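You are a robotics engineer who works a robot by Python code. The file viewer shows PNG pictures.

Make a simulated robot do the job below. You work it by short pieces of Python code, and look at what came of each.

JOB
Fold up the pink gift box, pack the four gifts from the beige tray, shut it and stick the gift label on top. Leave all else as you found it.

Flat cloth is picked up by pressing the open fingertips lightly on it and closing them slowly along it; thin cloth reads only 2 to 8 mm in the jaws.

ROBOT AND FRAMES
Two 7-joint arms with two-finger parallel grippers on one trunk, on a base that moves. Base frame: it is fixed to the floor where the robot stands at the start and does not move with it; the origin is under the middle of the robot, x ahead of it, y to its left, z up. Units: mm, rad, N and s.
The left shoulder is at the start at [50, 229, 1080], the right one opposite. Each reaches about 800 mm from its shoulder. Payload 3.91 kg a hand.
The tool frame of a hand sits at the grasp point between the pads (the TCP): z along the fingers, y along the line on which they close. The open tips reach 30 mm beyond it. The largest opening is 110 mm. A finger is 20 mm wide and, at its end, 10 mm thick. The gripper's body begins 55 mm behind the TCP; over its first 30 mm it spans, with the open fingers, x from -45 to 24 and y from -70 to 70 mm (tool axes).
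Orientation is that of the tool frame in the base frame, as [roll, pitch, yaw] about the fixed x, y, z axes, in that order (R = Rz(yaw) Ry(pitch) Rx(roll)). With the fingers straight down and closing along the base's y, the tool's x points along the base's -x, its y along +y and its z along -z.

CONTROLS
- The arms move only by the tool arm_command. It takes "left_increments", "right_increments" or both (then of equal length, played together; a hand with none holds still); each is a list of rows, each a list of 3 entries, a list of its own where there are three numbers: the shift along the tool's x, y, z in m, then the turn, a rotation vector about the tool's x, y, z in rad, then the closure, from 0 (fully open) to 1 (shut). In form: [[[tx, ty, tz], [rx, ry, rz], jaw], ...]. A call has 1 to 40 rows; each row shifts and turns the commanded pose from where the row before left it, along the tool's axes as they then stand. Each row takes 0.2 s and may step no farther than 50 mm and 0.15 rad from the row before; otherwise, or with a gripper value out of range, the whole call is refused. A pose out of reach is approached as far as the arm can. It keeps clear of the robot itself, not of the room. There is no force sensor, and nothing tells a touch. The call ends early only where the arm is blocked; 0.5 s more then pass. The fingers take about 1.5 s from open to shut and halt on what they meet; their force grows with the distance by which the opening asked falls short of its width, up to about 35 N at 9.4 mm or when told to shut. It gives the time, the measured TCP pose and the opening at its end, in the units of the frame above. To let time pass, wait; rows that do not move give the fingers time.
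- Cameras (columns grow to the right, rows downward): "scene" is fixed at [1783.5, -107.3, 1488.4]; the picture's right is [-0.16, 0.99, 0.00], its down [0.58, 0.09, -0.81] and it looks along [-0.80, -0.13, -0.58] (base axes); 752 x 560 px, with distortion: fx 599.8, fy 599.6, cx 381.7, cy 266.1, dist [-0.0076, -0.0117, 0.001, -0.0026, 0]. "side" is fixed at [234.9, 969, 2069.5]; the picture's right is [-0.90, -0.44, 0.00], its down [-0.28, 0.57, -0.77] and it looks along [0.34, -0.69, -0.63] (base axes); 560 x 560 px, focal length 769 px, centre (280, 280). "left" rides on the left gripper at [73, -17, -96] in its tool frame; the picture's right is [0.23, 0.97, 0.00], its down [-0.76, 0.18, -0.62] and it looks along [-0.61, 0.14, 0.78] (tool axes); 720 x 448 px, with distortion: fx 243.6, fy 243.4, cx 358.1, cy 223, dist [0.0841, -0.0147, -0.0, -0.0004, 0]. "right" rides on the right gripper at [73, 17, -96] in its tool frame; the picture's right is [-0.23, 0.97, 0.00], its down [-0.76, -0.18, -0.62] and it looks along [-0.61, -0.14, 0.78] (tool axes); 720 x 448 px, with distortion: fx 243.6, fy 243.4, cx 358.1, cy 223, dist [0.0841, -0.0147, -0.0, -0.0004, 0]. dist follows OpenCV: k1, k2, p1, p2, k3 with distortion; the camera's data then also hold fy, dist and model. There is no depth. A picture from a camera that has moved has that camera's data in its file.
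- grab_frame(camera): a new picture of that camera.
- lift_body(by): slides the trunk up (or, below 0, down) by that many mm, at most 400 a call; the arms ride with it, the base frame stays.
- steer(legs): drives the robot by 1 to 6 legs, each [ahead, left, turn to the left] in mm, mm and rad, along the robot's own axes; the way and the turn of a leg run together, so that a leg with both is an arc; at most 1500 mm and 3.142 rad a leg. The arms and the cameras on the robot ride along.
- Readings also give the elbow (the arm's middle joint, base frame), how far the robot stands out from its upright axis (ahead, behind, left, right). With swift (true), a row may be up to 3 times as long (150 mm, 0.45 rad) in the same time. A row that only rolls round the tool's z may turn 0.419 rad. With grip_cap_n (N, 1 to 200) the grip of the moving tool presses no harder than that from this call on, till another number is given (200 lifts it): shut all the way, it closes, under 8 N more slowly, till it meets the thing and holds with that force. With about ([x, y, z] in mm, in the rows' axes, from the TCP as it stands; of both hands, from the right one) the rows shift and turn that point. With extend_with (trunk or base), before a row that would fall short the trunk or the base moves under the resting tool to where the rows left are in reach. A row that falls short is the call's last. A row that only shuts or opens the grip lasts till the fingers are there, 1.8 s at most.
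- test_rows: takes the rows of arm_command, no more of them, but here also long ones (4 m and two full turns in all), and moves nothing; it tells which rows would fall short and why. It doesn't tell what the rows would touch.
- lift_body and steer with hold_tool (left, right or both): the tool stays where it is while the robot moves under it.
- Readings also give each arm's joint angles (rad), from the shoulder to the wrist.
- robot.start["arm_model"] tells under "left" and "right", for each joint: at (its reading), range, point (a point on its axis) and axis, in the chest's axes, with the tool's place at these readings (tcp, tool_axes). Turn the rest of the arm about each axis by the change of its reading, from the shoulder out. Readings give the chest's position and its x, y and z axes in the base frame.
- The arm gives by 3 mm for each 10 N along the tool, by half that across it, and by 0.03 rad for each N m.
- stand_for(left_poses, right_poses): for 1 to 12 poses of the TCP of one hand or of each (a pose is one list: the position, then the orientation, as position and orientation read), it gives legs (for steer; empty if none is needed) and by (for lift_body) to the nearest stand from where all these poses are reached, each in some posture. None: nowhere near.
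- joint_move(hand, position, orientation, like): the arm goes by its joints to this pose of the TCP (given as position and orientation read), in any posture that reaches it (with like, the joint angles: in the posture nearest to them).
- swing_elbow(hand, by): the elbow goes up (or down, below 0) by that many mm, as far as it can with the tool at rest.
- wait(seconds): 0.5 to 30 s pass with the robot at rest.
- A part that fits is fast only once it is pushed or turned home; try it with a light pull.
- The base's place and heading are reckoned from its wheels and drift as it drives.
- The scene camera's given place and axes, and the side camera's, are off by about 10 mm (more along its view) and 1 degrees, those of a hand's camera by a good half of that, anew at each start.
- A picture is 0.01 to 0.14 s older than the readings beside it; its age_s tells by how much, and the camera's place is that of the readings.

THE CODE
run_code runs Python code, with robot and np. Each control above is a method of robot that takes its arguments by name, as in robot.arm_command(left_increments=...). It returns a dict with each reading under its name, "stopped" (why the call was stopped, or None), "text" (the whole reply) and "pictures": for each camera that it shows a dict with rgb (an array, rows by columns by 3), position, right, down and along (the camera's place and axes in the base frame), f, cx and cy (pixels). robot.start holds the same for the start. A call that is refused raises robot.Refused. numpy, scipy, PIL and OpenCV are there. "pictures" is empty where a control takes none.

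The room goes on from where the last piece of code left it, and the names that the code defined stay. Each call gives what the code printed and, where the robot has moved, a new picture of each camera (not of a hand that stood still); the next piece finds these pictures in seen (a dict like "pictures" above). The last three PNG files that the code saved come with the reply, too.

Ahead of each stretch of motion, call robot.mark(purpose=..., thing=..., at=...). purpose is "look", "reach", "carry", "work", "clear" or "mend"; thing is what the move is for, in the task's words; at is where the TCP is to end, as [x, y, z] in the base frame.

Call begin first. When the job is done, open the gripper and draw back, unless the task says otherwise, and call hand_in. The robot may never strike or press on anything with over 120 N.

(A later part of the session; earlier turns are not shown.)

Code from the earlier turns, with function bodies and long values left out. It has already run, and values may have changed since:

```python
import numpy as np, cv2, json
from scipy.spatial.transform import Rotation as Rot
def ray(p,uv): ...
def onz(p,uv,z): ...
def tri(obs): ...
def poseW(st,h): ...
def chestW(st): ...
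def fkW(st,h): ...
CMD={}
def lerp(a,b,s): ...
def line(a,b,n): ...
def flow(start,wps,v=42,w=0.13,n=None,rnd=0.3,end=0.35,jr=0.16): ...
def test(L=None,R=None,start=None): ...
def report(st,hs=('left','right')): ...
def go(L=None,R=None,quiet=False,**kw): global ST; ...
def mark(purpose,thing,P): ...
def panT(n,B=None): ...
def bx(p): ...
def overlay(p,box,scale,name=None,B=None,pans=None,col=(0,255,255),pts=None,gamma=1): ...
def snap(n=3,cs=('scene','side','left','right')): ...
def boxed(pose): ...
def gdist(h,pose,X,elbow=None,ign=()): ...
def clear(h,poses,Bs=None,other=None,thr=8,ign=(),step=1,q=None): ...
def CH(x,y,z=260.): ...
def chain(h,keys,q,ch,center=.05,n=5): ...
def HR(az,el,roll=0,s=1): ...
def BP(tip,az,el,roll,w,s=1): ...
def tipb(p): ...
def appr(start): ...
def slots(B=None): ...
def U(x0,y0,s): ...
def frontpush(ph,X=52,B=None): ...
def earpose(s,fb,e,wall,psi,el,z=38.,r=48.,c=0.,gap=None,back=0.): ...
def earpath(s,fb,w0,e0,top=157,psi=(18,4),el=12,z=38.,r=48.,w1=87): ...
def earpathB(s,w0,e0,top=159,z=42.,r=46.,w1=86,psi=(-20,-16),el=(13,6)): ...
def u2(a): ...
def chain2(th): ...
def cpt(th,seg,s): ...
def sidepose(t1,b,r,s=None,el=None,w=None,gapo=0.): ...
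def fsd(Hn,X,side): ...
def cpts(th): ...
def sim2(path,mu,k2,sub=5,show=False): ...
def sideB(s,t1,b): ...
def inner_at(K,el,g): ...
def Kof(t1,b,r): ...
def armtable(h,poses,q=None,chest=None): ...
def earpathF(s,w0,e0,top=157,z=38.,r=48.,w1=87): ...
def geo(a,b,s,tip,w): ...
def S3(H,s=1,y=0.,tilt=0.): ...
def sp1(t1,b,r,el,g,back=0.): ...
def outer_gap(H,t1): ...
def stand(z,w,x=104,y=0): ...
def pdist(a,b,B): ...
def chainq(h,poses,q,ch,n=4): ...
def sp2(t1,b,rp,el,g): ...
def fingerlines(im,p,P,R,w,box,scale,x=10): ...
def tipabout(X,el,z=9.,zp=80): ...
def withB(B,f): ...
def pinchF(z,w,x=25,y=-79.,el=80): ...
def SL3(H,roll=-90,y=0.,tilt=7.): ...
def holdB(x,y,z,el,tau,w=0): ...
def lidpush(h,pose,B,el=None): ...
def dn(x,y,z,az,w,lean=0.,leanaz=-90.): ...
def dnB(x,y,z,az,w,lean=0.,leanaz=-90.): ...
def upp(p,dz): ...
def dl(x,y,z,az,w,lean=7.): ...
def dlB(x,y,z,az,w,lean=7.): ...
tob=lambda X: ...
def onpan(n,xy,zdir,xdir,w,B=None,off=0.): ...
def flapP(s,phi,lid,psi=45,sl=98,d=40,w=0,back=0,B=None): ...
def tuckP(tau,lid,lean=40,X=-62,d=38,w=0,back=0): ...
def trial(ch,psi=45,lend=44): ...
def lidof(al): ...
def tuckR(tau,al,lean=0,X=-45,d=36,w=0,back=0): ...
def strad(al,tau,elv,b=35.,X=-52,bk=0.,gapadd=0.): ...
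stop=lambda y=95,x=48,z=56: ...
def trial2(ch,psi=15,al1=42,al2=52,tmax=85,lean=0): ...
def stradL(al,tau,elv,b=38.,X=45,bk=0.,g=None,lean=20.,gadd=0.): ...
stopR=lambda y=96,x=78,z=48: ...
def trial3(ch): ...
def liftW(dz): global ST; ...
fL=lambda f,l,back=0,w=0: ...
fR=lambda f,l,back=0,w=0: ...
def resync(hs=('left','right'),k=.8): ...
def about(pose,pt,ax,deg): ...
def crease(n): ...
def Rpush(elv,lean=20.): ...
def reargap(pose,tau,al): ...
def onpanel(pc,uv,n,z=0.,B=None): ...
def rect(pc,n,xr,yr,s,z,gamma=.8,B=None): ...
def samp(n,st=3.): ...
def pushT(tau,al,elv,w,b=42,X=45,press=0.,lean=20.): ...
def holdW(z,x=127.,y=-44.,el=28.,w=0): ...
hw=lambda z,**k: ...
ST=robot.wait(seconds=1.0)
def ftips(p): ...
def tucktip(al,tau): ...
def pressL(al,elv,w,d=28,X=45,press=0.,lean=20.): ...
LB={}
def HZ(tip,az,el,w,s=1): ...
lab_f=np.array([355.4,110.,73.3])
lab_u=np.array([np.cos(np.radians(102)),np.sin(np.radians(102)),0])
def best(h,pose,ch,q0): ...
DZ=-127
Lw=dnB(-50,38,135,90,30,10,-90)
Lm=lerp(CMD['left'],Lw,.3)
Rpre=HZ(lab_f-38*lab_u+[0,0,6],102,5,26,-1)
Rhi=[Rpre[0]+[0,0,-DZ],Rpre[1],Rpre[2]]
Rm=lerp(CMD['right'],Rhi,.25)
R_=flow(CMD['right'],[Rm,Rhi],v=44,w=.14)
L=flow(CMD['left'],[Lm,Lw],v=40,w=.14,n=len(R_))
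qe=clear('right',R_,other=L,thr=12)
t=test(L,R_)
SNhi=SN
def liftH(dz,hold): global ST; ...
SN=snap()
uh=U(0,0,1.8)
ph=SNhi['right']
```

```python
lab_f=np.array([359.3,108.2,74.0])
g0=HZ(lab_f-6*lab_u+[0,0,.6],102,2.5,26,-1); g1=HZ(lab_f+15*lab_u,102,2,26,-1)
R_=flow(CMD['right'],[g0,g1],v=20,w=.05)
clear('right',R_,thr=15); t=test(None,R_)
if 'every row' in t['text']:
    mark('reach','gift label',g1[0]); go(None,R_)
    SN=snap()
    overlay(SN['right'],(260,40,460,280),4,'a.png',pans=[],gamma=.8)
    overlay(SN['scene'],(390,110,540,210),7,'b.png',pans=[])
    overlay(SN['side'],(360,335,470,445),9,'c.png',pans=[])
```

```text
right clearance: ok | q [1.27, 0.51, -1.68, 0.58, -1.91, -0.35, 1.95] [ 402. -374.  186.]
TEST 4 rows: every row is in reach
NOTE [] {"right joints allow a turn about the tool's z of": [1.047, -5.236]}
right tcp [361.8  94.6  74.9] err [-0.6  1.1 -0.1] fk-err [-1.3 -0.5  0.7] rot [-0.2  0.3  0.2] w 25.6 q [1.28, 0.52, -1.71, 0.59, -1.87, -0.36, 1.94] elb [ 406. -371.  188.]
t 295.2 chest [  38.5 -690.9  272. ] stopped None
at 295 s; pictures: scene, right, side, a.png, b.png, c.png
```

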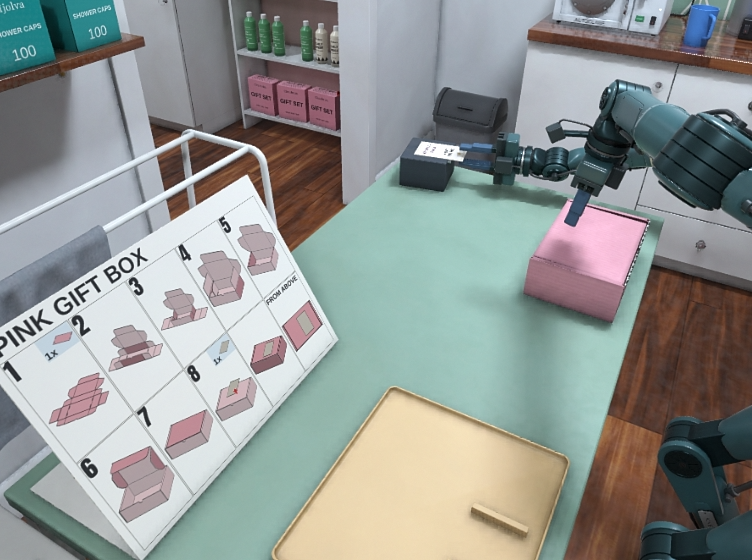

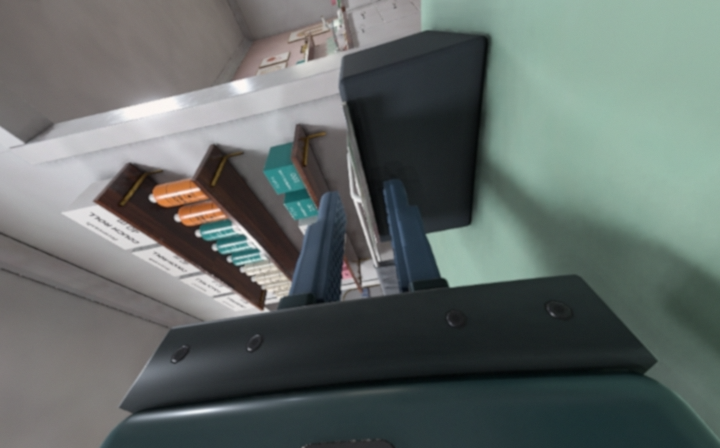

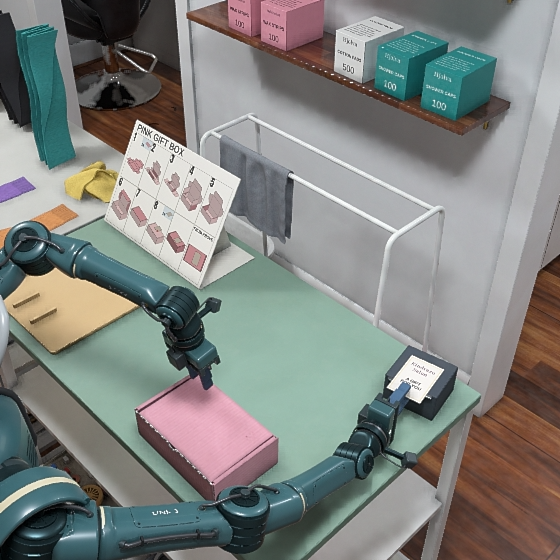

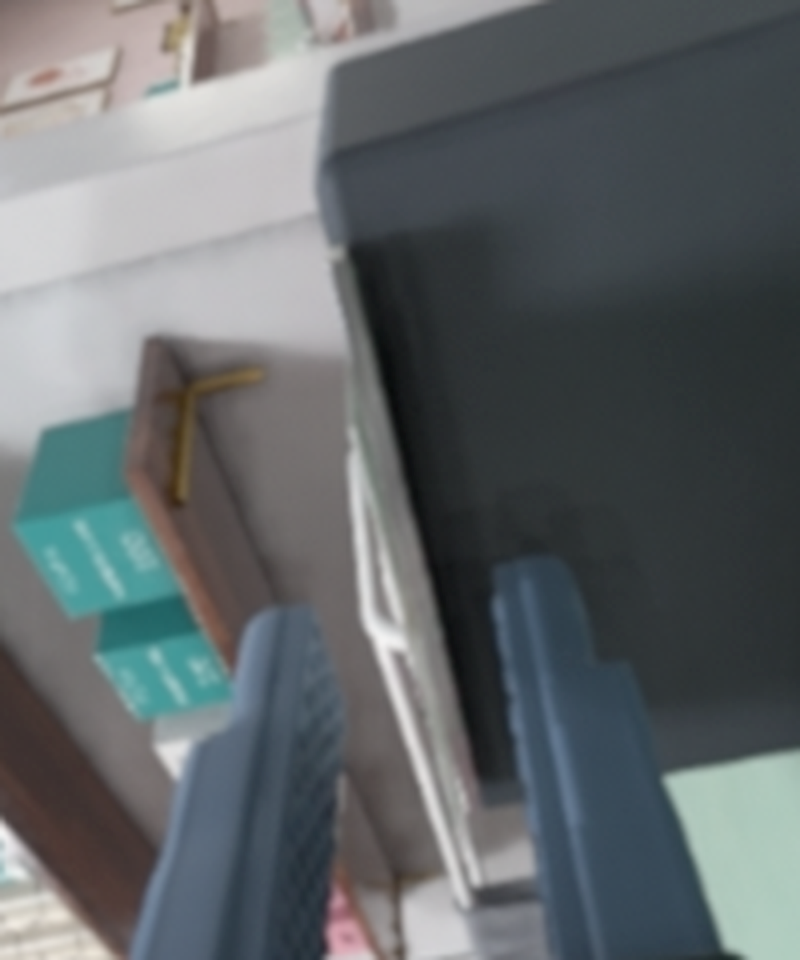

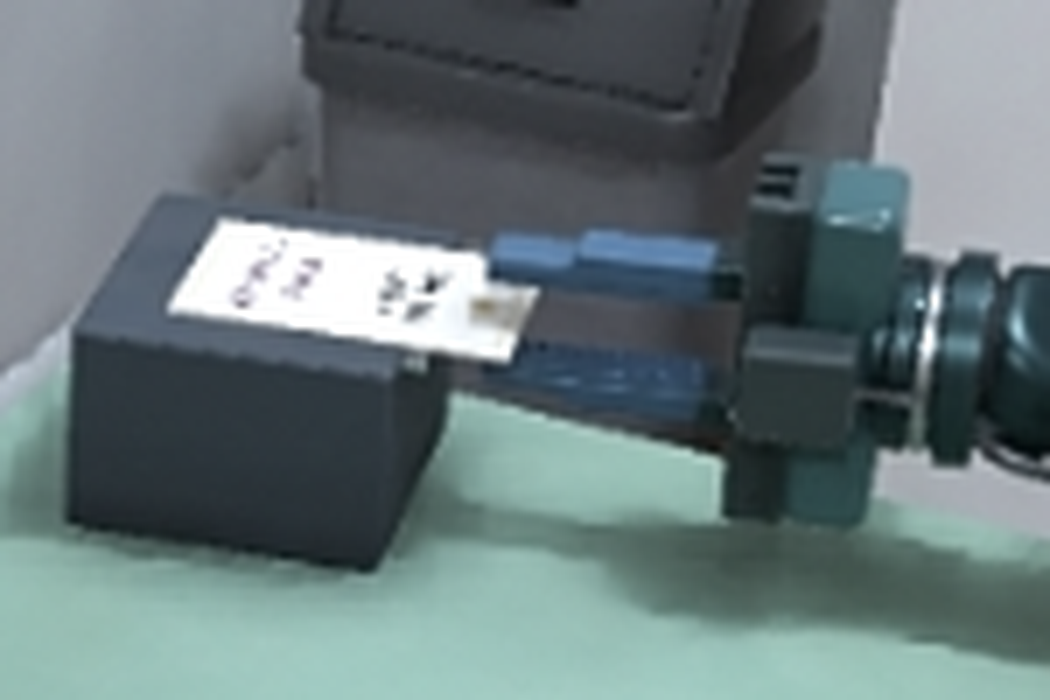

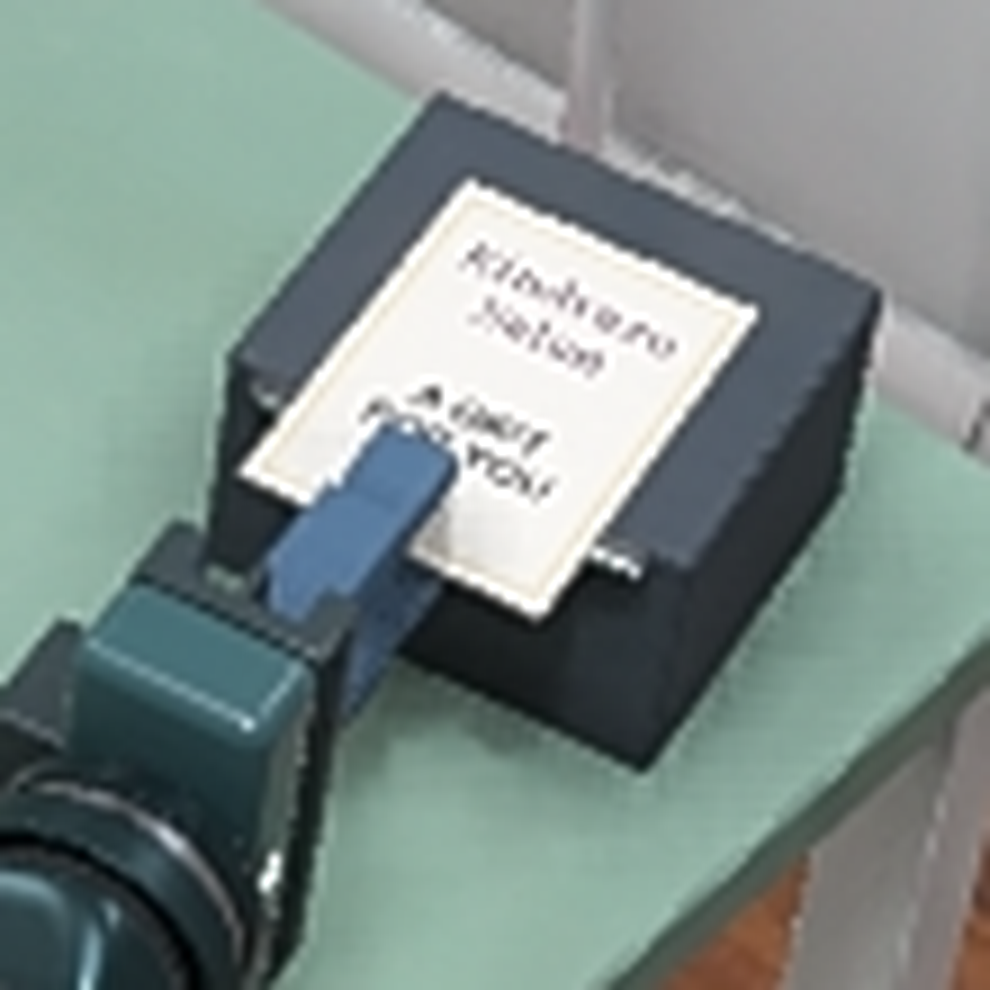

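```python
gc=[g1[0],g1[1],1.0]
mark('reach','gift label',g1[0]); go(None,[gc,gc])
up1=HZ(lab_f+9*lab_u+[0,0,32],102,1,0,-1)
R_=flow(CMD['right'],[up1],v=9,w=.05,end=.7)
mark('carry','gift label',up1[0]); go(None,R_)
SN=snap()
overlay(SN['right'],(260,0,500,280),3.5,'a.png',pans=[],gamma=.8)
overlay(SN['scene'],(390,100,540,200),7,'b.png',pans=[])
overlay(SN['side'],(360,325,470,435),9,'c.png',pans=[])
```

```text
NOTE [] {"right joints allow a turn about the tool's z of": [1.047, -5.236]}
right tcp [363.4  92.7  74.8] err [ 1.  -0.8 -0.2] fk-err [ 0.8 -0.6  2. ] rot [ 0.3 -0.2  0.2] w 0.1 q [1.28, 0.52, -1.71, 0.59, -1.88, -0.37, 1.94] elb [ 403. -373.  189.]
t 296.1 chest [  38.5 -691.2  272. ] stopped None
NOTE [] {"right joints allow a turn about the tool's z of": [1.222, -5.411]}
right tcp [364.1  88.5 106.1] err [ 0.4  0.8 -0.4] fk-err [-1.6 -1.3  1.1] rot [-0.2  0.1  0.2] w 0.1 q [1.29, 0.61, -1.59, 0.77, -1.78, -0.28, 1.74] elb [ 430. -386.  195.]
t 297.5 chest [  38.6 -691.   272. ] stopped None
at 298 s; pictures: scene, right, side, a.png, b.png, c.png
```

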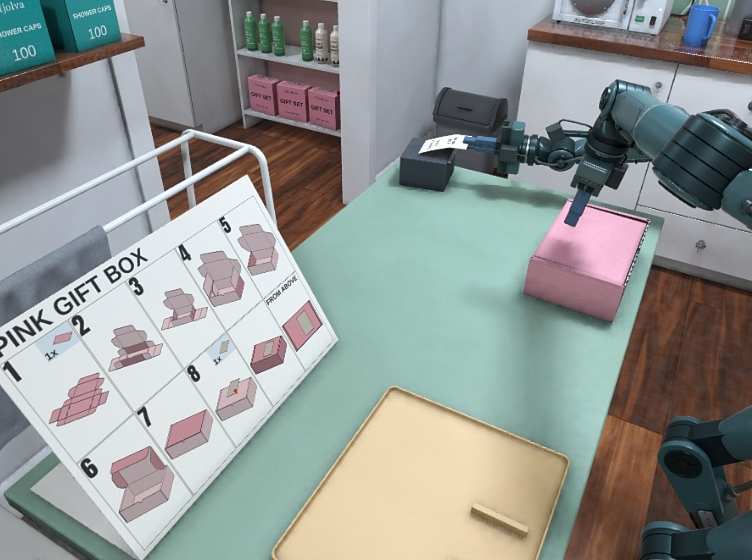

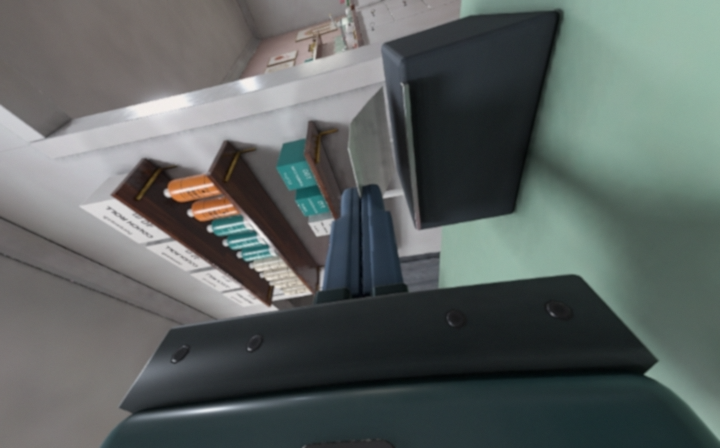

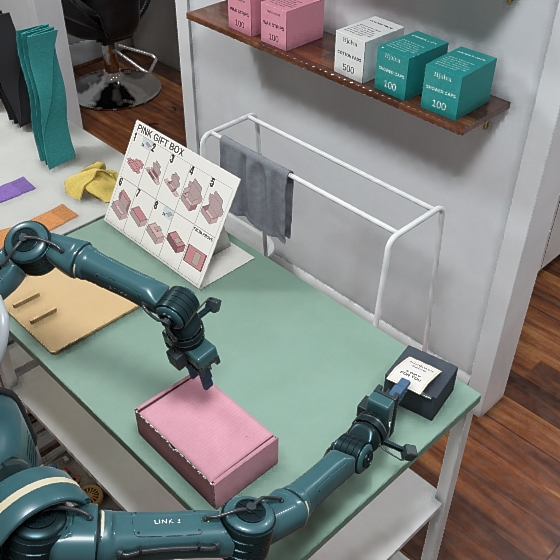

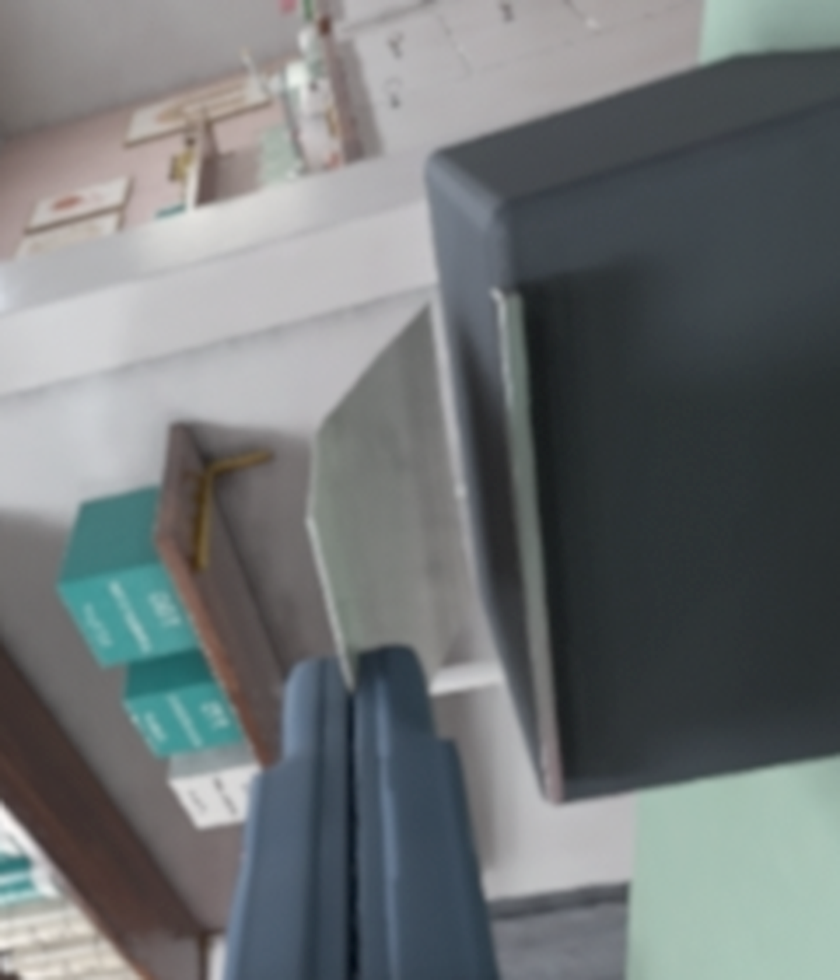

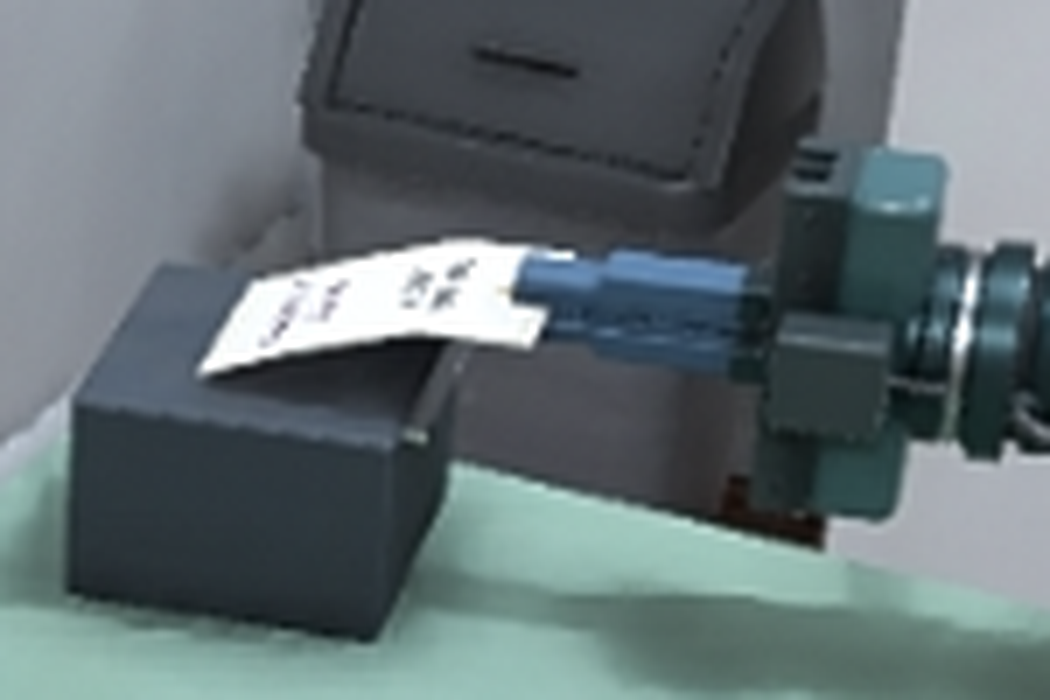

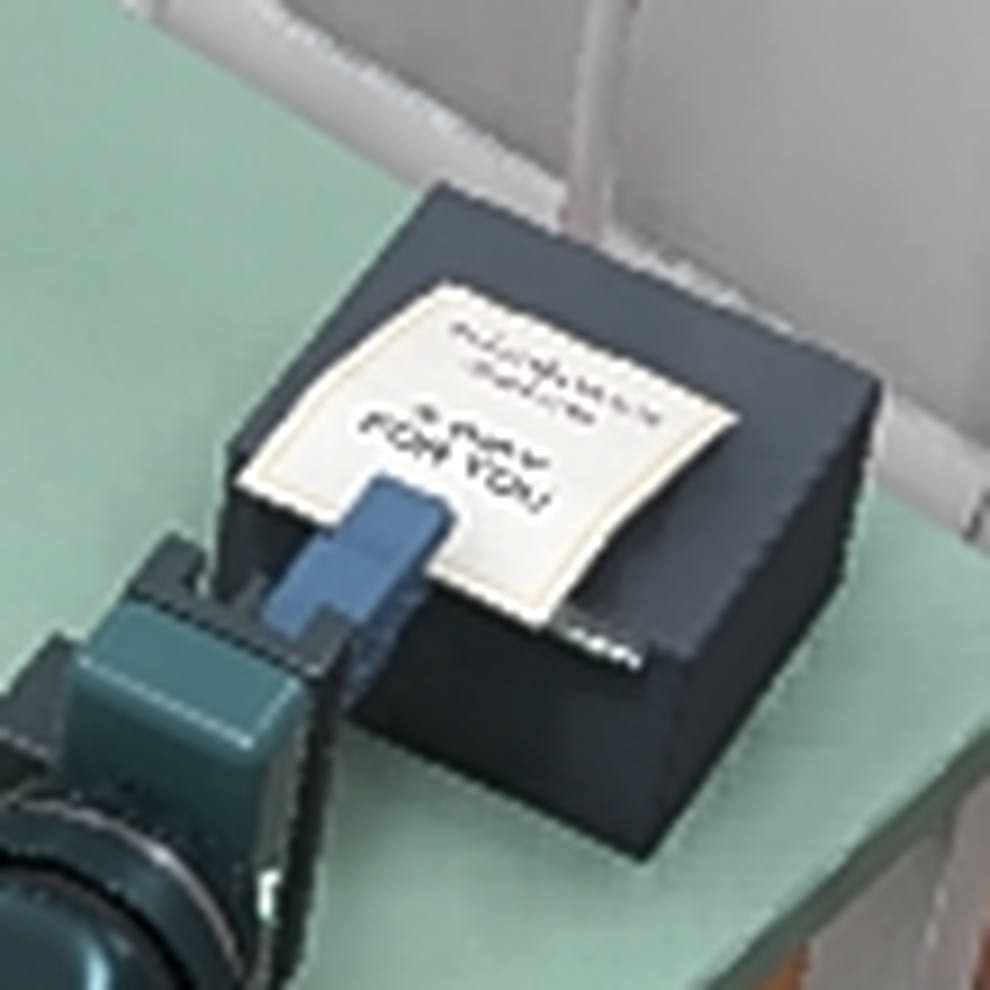

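```python
SN=snap(8)
us=U(390,100,7); ud=U(360,325,9); ur=U(260,0,3.5)
Pm,Rm_=poseW(ST,'right')
obs={'BL':((198,376),(447,281),None),'BR':((247,283),(741,414),(432,303)),'FL':((531,349),(237,487),None),'FR':((578,253),(541,627),(309,516)),'kR':((450,238),(612,531),(317,430))}
T={}
for k,(a,b,c_) in obs.items():
    X,r=tri([(SN['scene'],us(*a)),(SN['side'],ud(*b))]); T[k]=Rm_.T@(X+[3.5,-2.5,0]-Pm); print(k,X.round(1),r,'tool',T[k].round(1))
    if c_:
        o,v=ray(SN['right'],ur(*c_)); ot,vt=Rm_.T@(o-Pm),Rm_.T@v; print('    hand cam at x=38:',(ot+vt*(38-ot[0])/vt[0]).round(1))
overlay(SN['left'],(220,30,620,320),3,'a.png',pans=['lid','sR','sL'])
```

```text
BL [295.6 204.3  78.2] [1.1, 1.1] tool [-39.6  25.5 125. ]
BR [370.4 221.4  78.1] [0.0, 0.0] tool [ 37.1  25.4 125.9]
    hand cam at x=38: [ 38.   25.1 108.4]
FL [318.2  97.3 103.5] [0.1, 0.1] tool [-40.1   2.4  15.2]
FR [393.3 111.7 105.6] [0.2, 0.2] tool [36.3  0.2 13.4]
    hand cam at x=38: [38.   2.7  5.9]
kR [384. 152. 103.] [2.5, 2.5] tool [35.8  1.9 54.8]
    hand cam at x=38: [38.   2.6 40.2]
at 298 s; pictures: a.png
```

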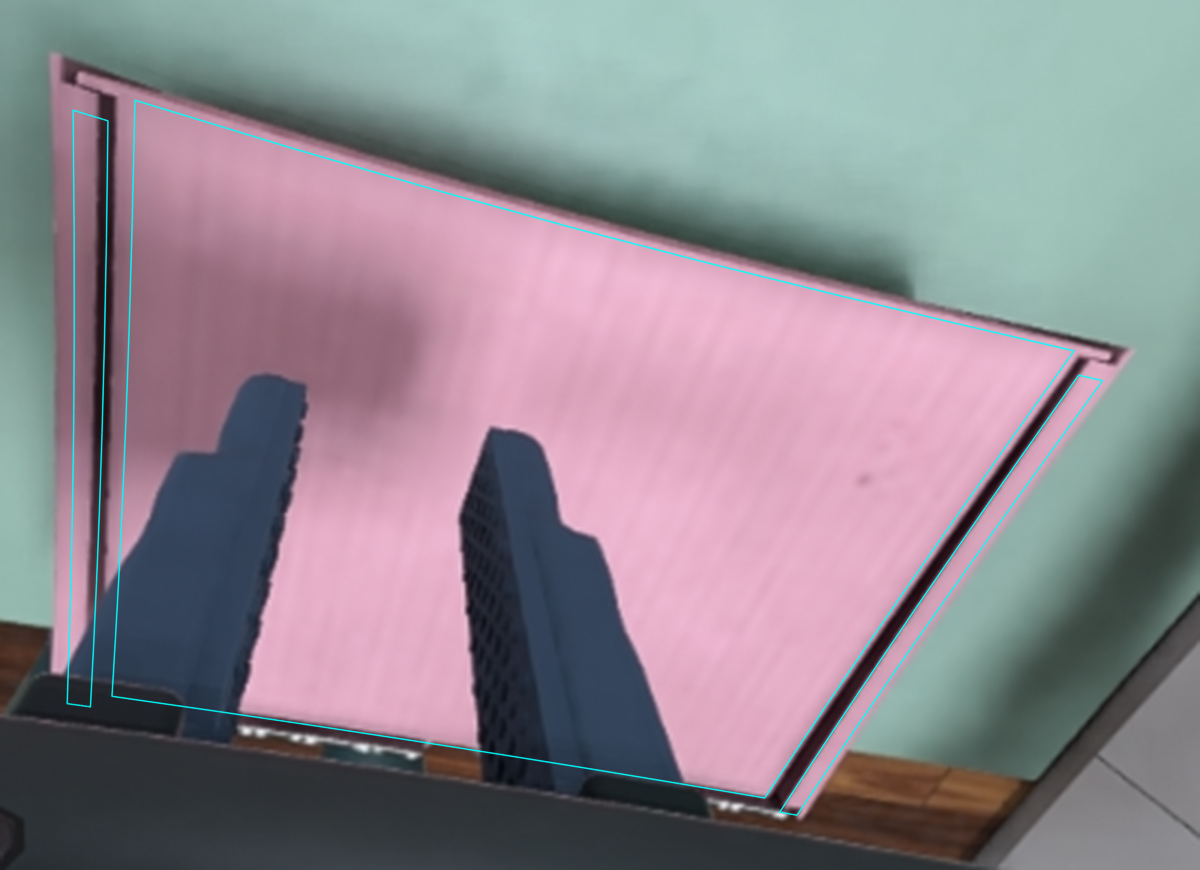

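```python
ul=U(220,30,3); Rb,tb=panT('base')
for k,uv,z in[('BLo',(52,52),80.3),('BRo',(1135,347),80.3),('FRo',(803,820),80.3),('lidBL',(117,97),79.3),('lidBR',(1077,358),79.3),('lidFR',(768,797),76)]:
    print(k,tob(onz(SN['left'],ul(*uv),z)).round(1))
mark('carry','gift label',CMD['right'][0]+[0,0,110]); liftH(110,'left')
def HB(x,y,z,el,w=0):  # box frame, fingertip at (x,y,z)
    return boxed(HZ((x,y,z),90,el,w,-1))
hov=HB(24.5,-31.5,130,8); print(hov[0],tob(hov[0]+hov[1]@[-3,25.5,125.5]))
mid=lerp(CMD['right'],hov,.7); mid[0]=mid[0]+[18,-22,14]
R_=flow(CMD['right'],[mid,hov],v=40,w=.1,rnd=.45)
clear('right',R_,other=[CMD['left']],thr=20); t=test(None,R_)
labp=np.array([(x,y,z) for x in(-41,-3,35) for y,z in((0,14),(1,52),(12,89),(25.5,125.5))])
print([round(gdist('left',CMD['left'],labp@p[1].T+p[0])[0]) for p in R_],[round((labp@p[1].T+p[0])[:,2].min()) for p in R_])
```

```text
BLo [-125.    84.8   79.6]
BRo [122.4  84.9  79.6]
FRo [123.7 -76.9  79.6]
lidBL [-113.6   80.9   78.6]
lidBR [111.9  79.9  78.6]
lidFR [111.1 -73.2  75.3]
None [  0.6   0.8 104.9] 299.9
left was [  89.2 -201.7  163.9] read [  88.3 -203.   163.3] fk [  88.9 -201.7  163. ] [1.84, 0.01, -2.01, 1.4, -1.39, 1.15, 1.32]
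right was [363.7  87.7 106.5] read [364.   88.7 215.6] fk [363.2  87.1 216.6] [1.28, 0.62, -1.56, 0.78, -1.79, -0.26, 1.73]
[ 163.4 -296.9  134.9] [21.5 59.5 91.5]
right clearance: 10: F/rail:20 | q [0.81, 0.72, -1.77, 2.3, -0.74, -1.68, 0.11] [ 458. -464.  205.]
TEST 13 rows: every row is in reach
[300, 269, 237, 201, 166, 133, 103, 80, 67, 49, 31, 24, 23] [185, 178, 172, 165, 159, 152, 146, 139, 130, 118, 105, 97, 92]
at 300 s; pictures: scene, right, side
```

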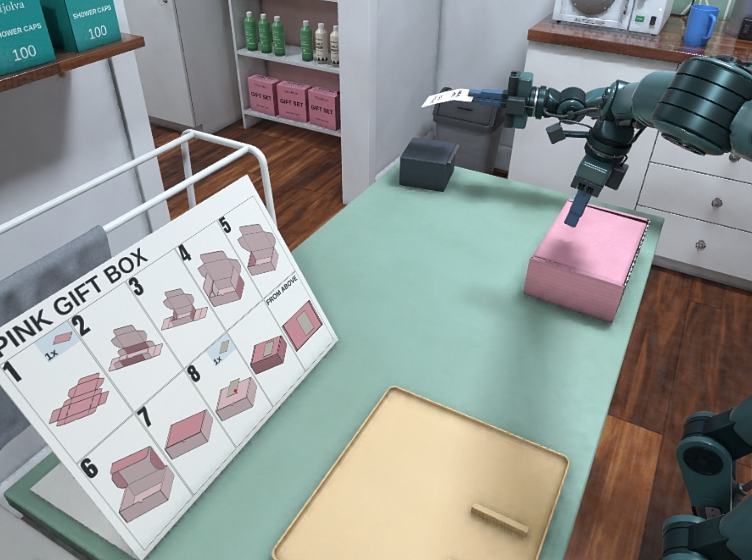

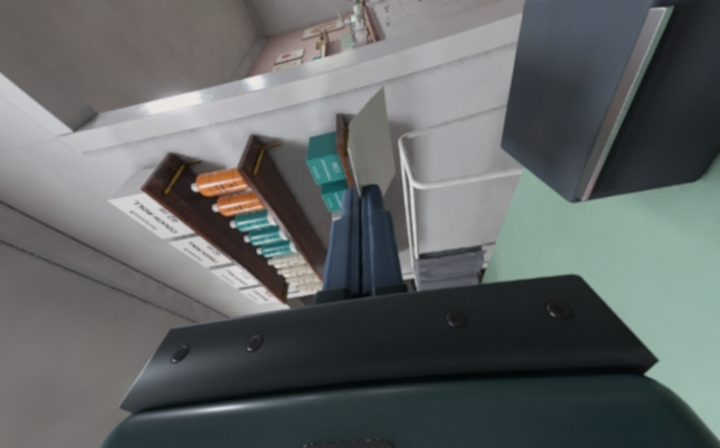

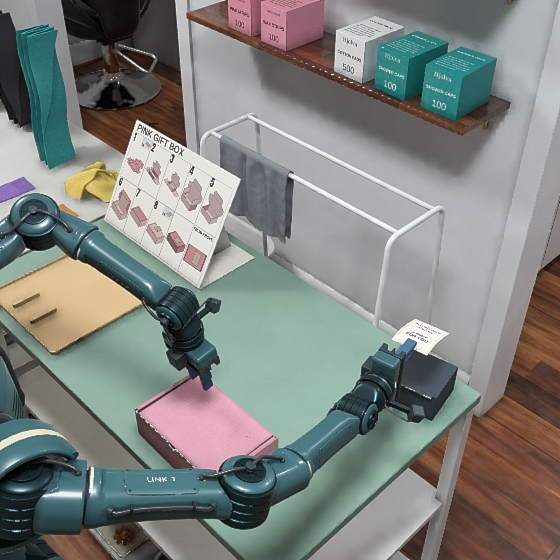

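```python
hov=HB(23.5,-30.5,134,8)
mid=lerp(CMD['right'],hov,.7); mid[0]=mid[0]+[18,-22,18]
R_=flow(CMD['right'],[mid,hov],v=40,w=.1,rnd=.45,end=.25)
clear('right',R_,other=[CMD['left']],thr=15); t=test(None,R_)
if 'every row' in t['text']:
    mark('carry','gift label',hov[0]); go(None,R_)
    SN=snap()
    Pm,Rm_=poseW(ST,'right'); pts=labp@Rm_.T+Pm
    overlay(SN['left'],(220,30,620,320),3,'a.png',pans=['lid'],pts=pts)
    overlay(SN['scene'],(510,170,700,340),5.5,'b.png',pans=[],pts=pts)
    overlay(SN['side'],(120,350,300,520),5.5,'c.png',pans=[],pts=pts)
```

```text
right clearance: ok | q [0.83, 0.72, -1.77, 2.31, -0.73, -1.69, 0.11] [ 457. -460.  208.]
TEST 13 rows: every row is in reach
NOTE [] {"right joints allow a turn about the tool's z of": [3.491, -3.665]}
right tcp [ 161.3 -296.8  136.6] err [-1.1 -0.9 -2.3] fk-err [-1.2 -0.2 -1.4] rot [ 0.4 -0.1 -0.1] w 0.1 q [0.82, 0.71, -1.78, 2.29, -0.74, -1.69, 0.12] elb [ 455. -462.  208.]
t 303.1 chest [  38.7 -689.1  380. ] stopped None
at 303 s; pictures: scene, right, side, a.png, b.png, c.png
```

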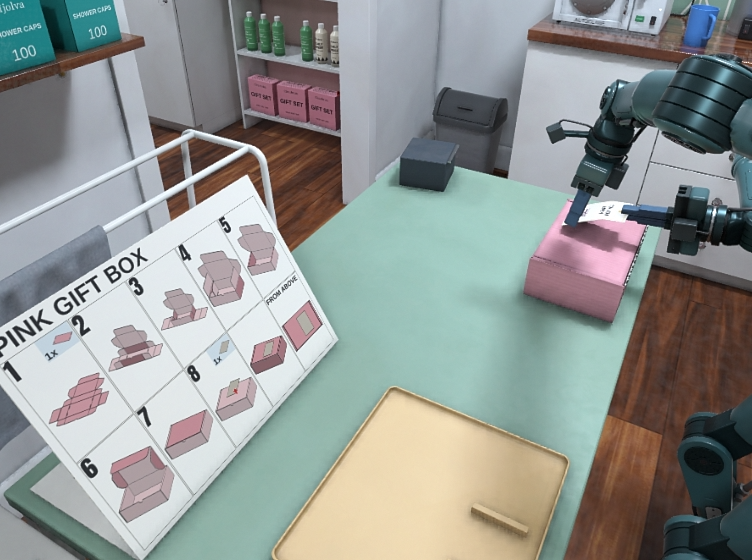

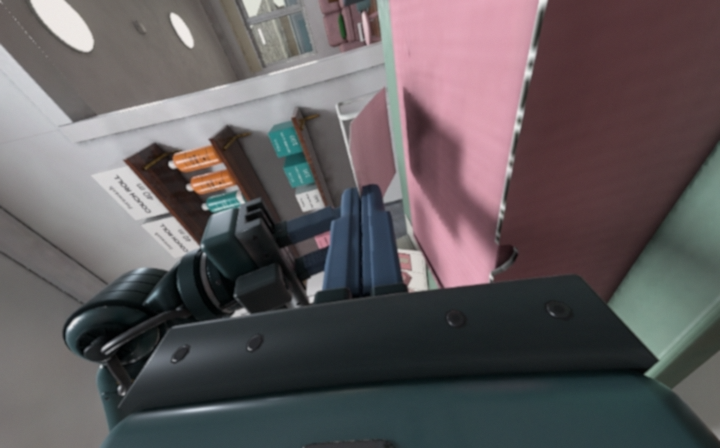

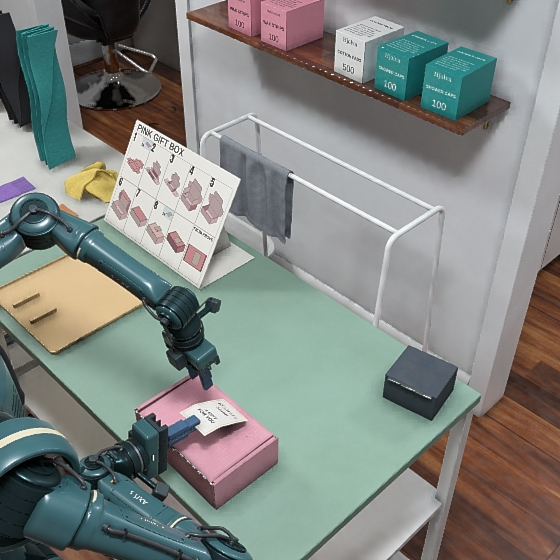

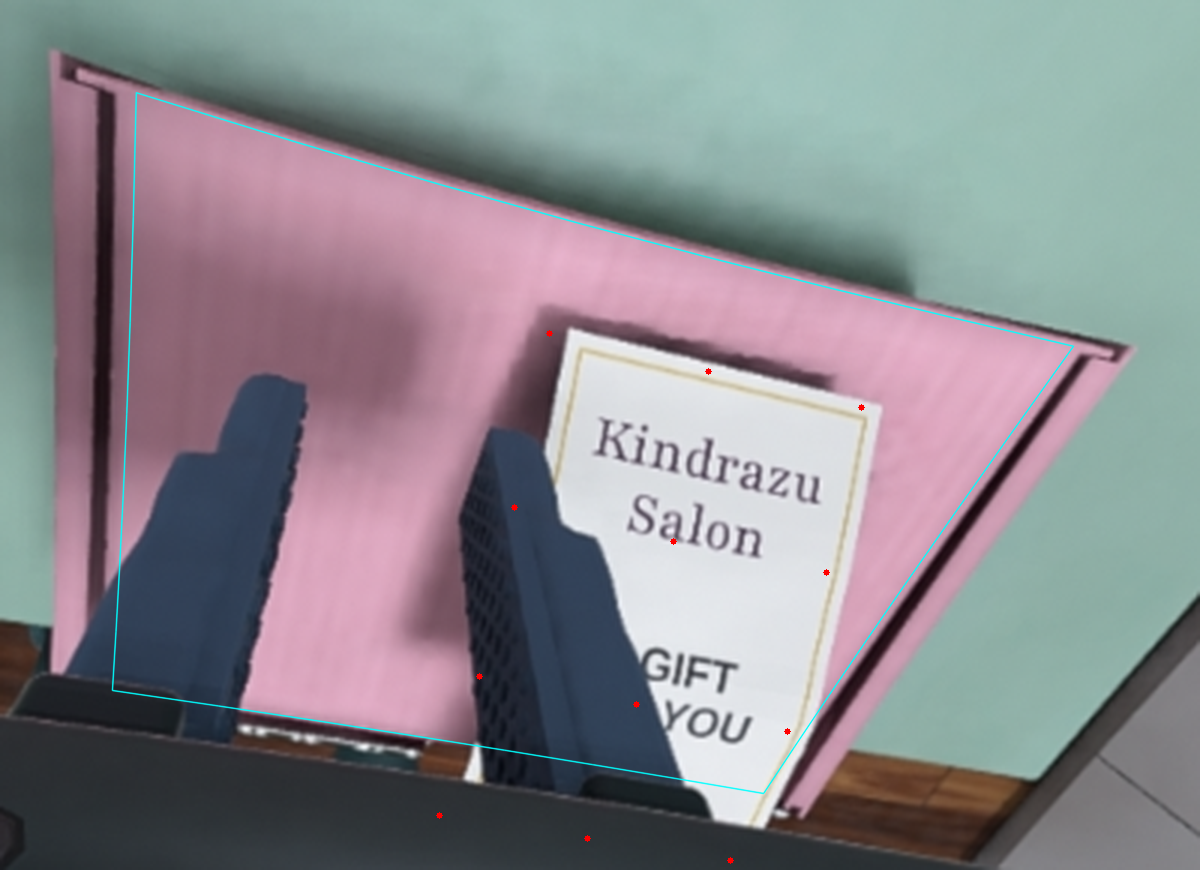

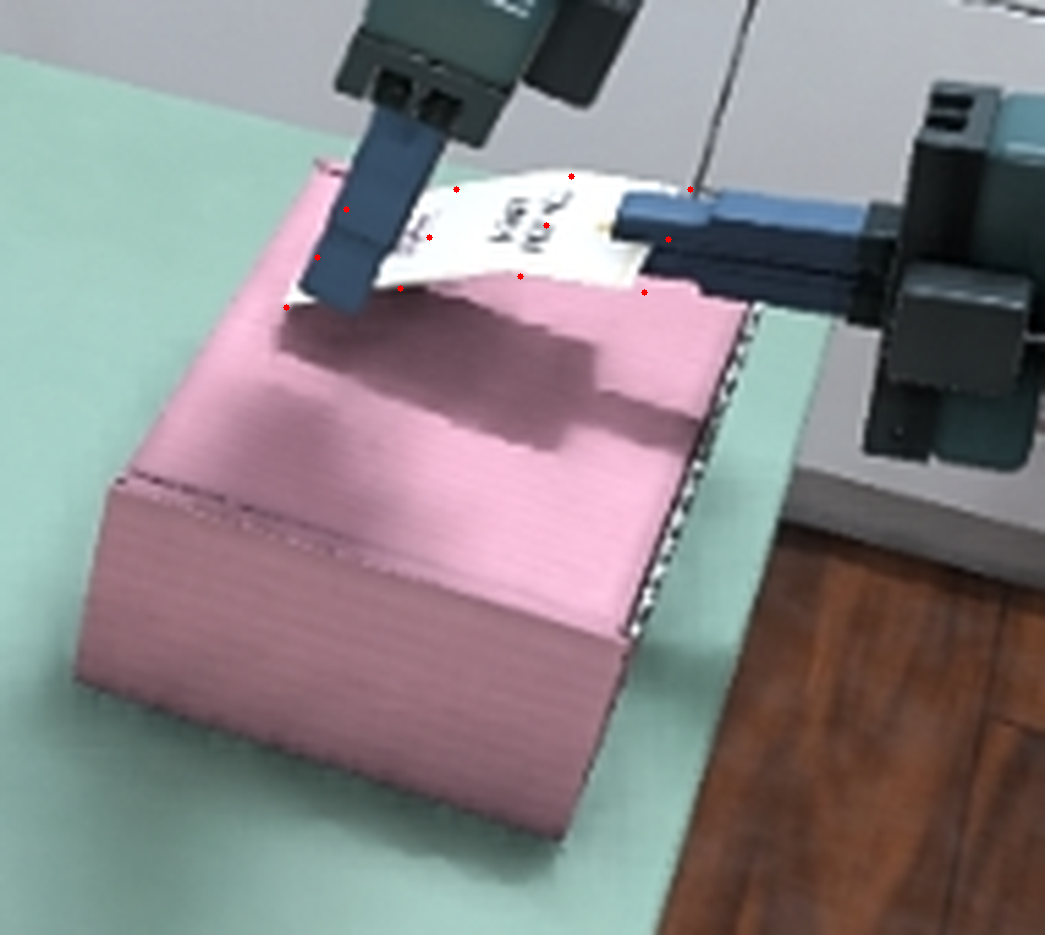

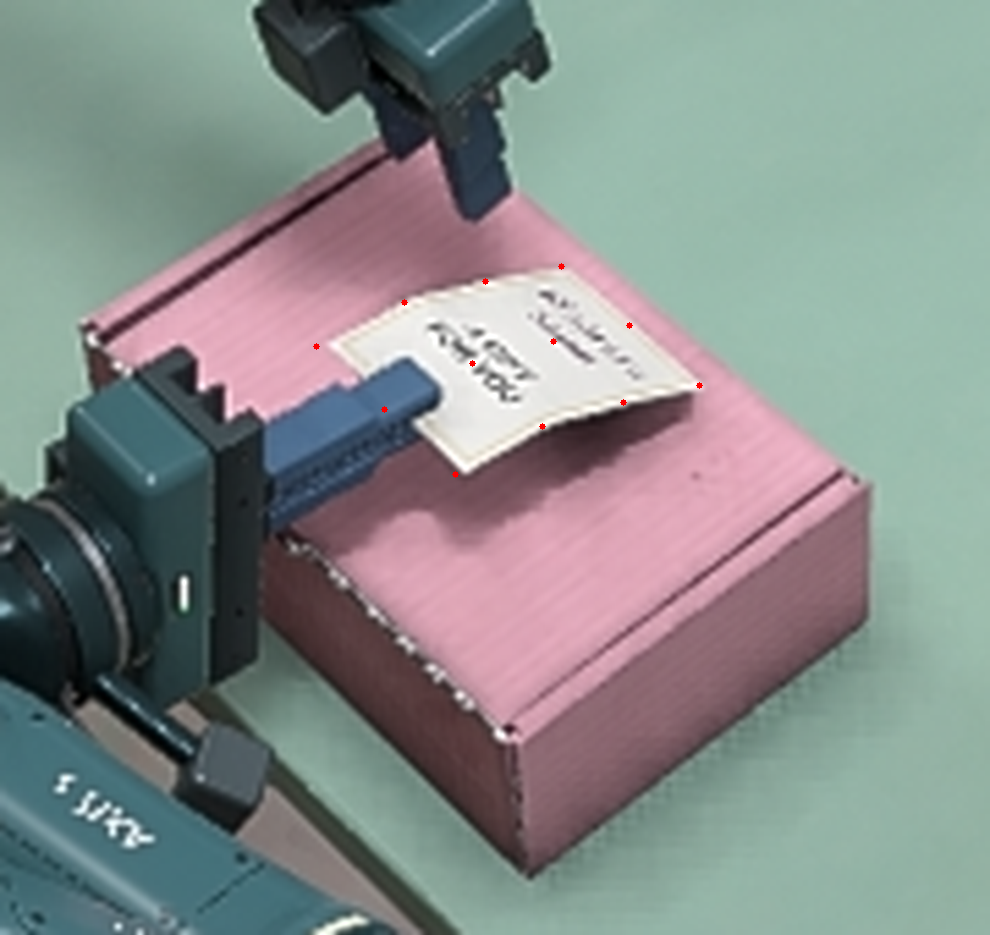

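```python
pl=SN['left']
bx={k:tob(onz(pl,ul(*uv),z)) for k,uv,z in[('BLo',(51,49),80.3),('BRo',(1136,345),80.3),('FRo',(803,819),80.3)]}
print(bx)
for z in(90,93,96):
    a,b=tob(onz(pl,ul(569,327),z)),tob(onz(pl,ul(883,405),z)); print(z,a.round(1),b.round(1),np.linalg.norm(a-b).round(1),((a+b)/2).round(1))
e1,e2=tob(onz(pl,ul(825,688),124)),tob(onz(pl,ul(768,828),131)); print('right edge',e1,e2)
print('pred',[tob(x).round(1) for x in pts[[3,7,11]]], 'tip',tipb([Pm,Rm_]))
for k,(a,b) in {'BL':((285,306),(568,267)),'FL':((633,288),(328,343)),'FR':((685,187),(466,475))}.items():
    X,r=tri([(SN['scene'],U(510,170,5.5)(*a)),(SN['side'],U(120,350,5.5)(*b))]); print(k,tob(X).round(1),r)
for k,(a,b) in {'boxBL':((112,484),(82,325)),'boxBR':((316,160),(873,484)),'boxFR':((760,300),(512,740))}.items():
    print(k,tob(onz(SN['side'],U(120,350,5.5)(*b),80.3)).round(1))
```

```text
{'BLo': array([-125.5,   83.9,   79.6]), 'BRo': array([123.2,  84.4,  79.6]), 'FRo': array([124.9, -78.4,  79.6])}
90 [-13.1  61.5  89.3] [65.9 60.6 89.3] 79.0 [26.4 61.  89.3]
93 [-14.   61.8  92.3] [63.7 61.  92.3] 77.6 [24.9 61.4 92.3]
96 [-14.8  62.2  95.3] [61.4 61.3 95.3] 76.3 [23.3 61.8 95.3]
right edge [ 64.2   1.  123.3] [ 65.5 -38.3 130.3]
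pred [array([-18.3,  59.9,  93.9]), array([19.7, 59.8, 94. ]), array([57.7, 59.8, 94. ])] tip [ 22.5 -31.4 131.9]
BL [-16.6  61.1  93.3] [0.6, 0.6]
FL [-17.1 -43.5 133.6] [0.2, 0.2]
FR [ 60.  -45.  133.4] [0.5, 0.5]
boxBL [-124.6  -77.9   79.6]
boxBR [123.3  82.8  79.6]
boxFR [120.3 -77.4  79.6]
at 303 s; pictures: none, as the robot has not moved
```

```python
r1=HB(21.1,-31.9,120,8); r2=HB(21.1,-33.5,106,8); r3=HB(21.1,-36,95.5,8)
R_=flow(CMD['right'],[r1,r2,r3],v=10,w=.05)
l1=dnB(20.3,44,112,90,34,5,-90); l2=dnB(20.3,44,84,90,34,5,-90); l3=dnB(20.3,44,76,90,34,5,-90)
L=flow(CMD['left'],[dnB(-10,41,132,90,34,7,-90),l1],v=22,w=.05,n=len(R_),end=.7)
L2=flow(l1,[l2],v=14,end=.7)+line(l2,l3,2)+[l3]*3
print(len(R_),len(L),len(L2))
clear('right',[r3],other=[l3],thr=8); clear('left',[l3],other=[r3],thr=8); t=test(L+L2,R_)
if 'every row' in t['text']:
    mark('carry','gift label',r3[0]); go(L,R_,quiet=True)
    mark('work','gift label',l3[0]); go(L2); report(ST,['right'])
    SN=snap()
    overlay(SN['left'],(100,0,620,320),2.3,'a.png',pans=[])
    overlay(SN['right'],(300,20,560,300),3.6,'b.png',pans=[],gamma=.8)
    overlay(SN['side'],(120,350,300,520),5.5,'c.png',pans=[])
```

```text
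6 6 7
right clearance: 0: F/F+:7 lid/F+:7 | q [0.77, 0.69, -1.82, 2.2, -0.81, -1.67, 0.19] [ 450. -468.  195.]
left clearance: 0: lid/f+:-3 | q [1.63, -0.26, -2.02, 0.96, -1.33, 1.2, 1.17] [ -93. -345.  389.]
TEST 13 rows: every row is in reach
NOTE [] {"left joints allow a turn about the tool's z of": [4.189, -1.92], "right joints allow a turn about the tool's z of": [3.316, -3.665]}
NOTE [] {"left joints allow a turn about the tool's z of": [4.189, -1.92]}
left tcp [ 160.3 -194.   109.1] err [0.  0.2 2.5] fk-err [-0.5  1.4  3.8] rot [-0.2 -0.1  0.1] w 33.7 q [1.63, -0.26, -2.0, 0.95, -1.33, 1.21, 1.16] elb [ -90. -345.  389.]
t 306.3 chest [  38.6 -689.6  380.1] stopped None
right tcp [ 159.1 -302.1   98.4] err [-0.8 -0.8 -2. ] fk-err [-1.6  0.6 -1.5] rot [ 0.4 -0.  -0.1] w 0.1 q [0.75, 0.68, -1.81, 2.18, -0.82, -1.66, 0.19] elb [ 450. -471.  193.]
t 306.3 chest [  38.6 -689.6  380.1] stopped None
at 306 s; pictures: scene, right, left, side, a.png, b.png, c.png
```

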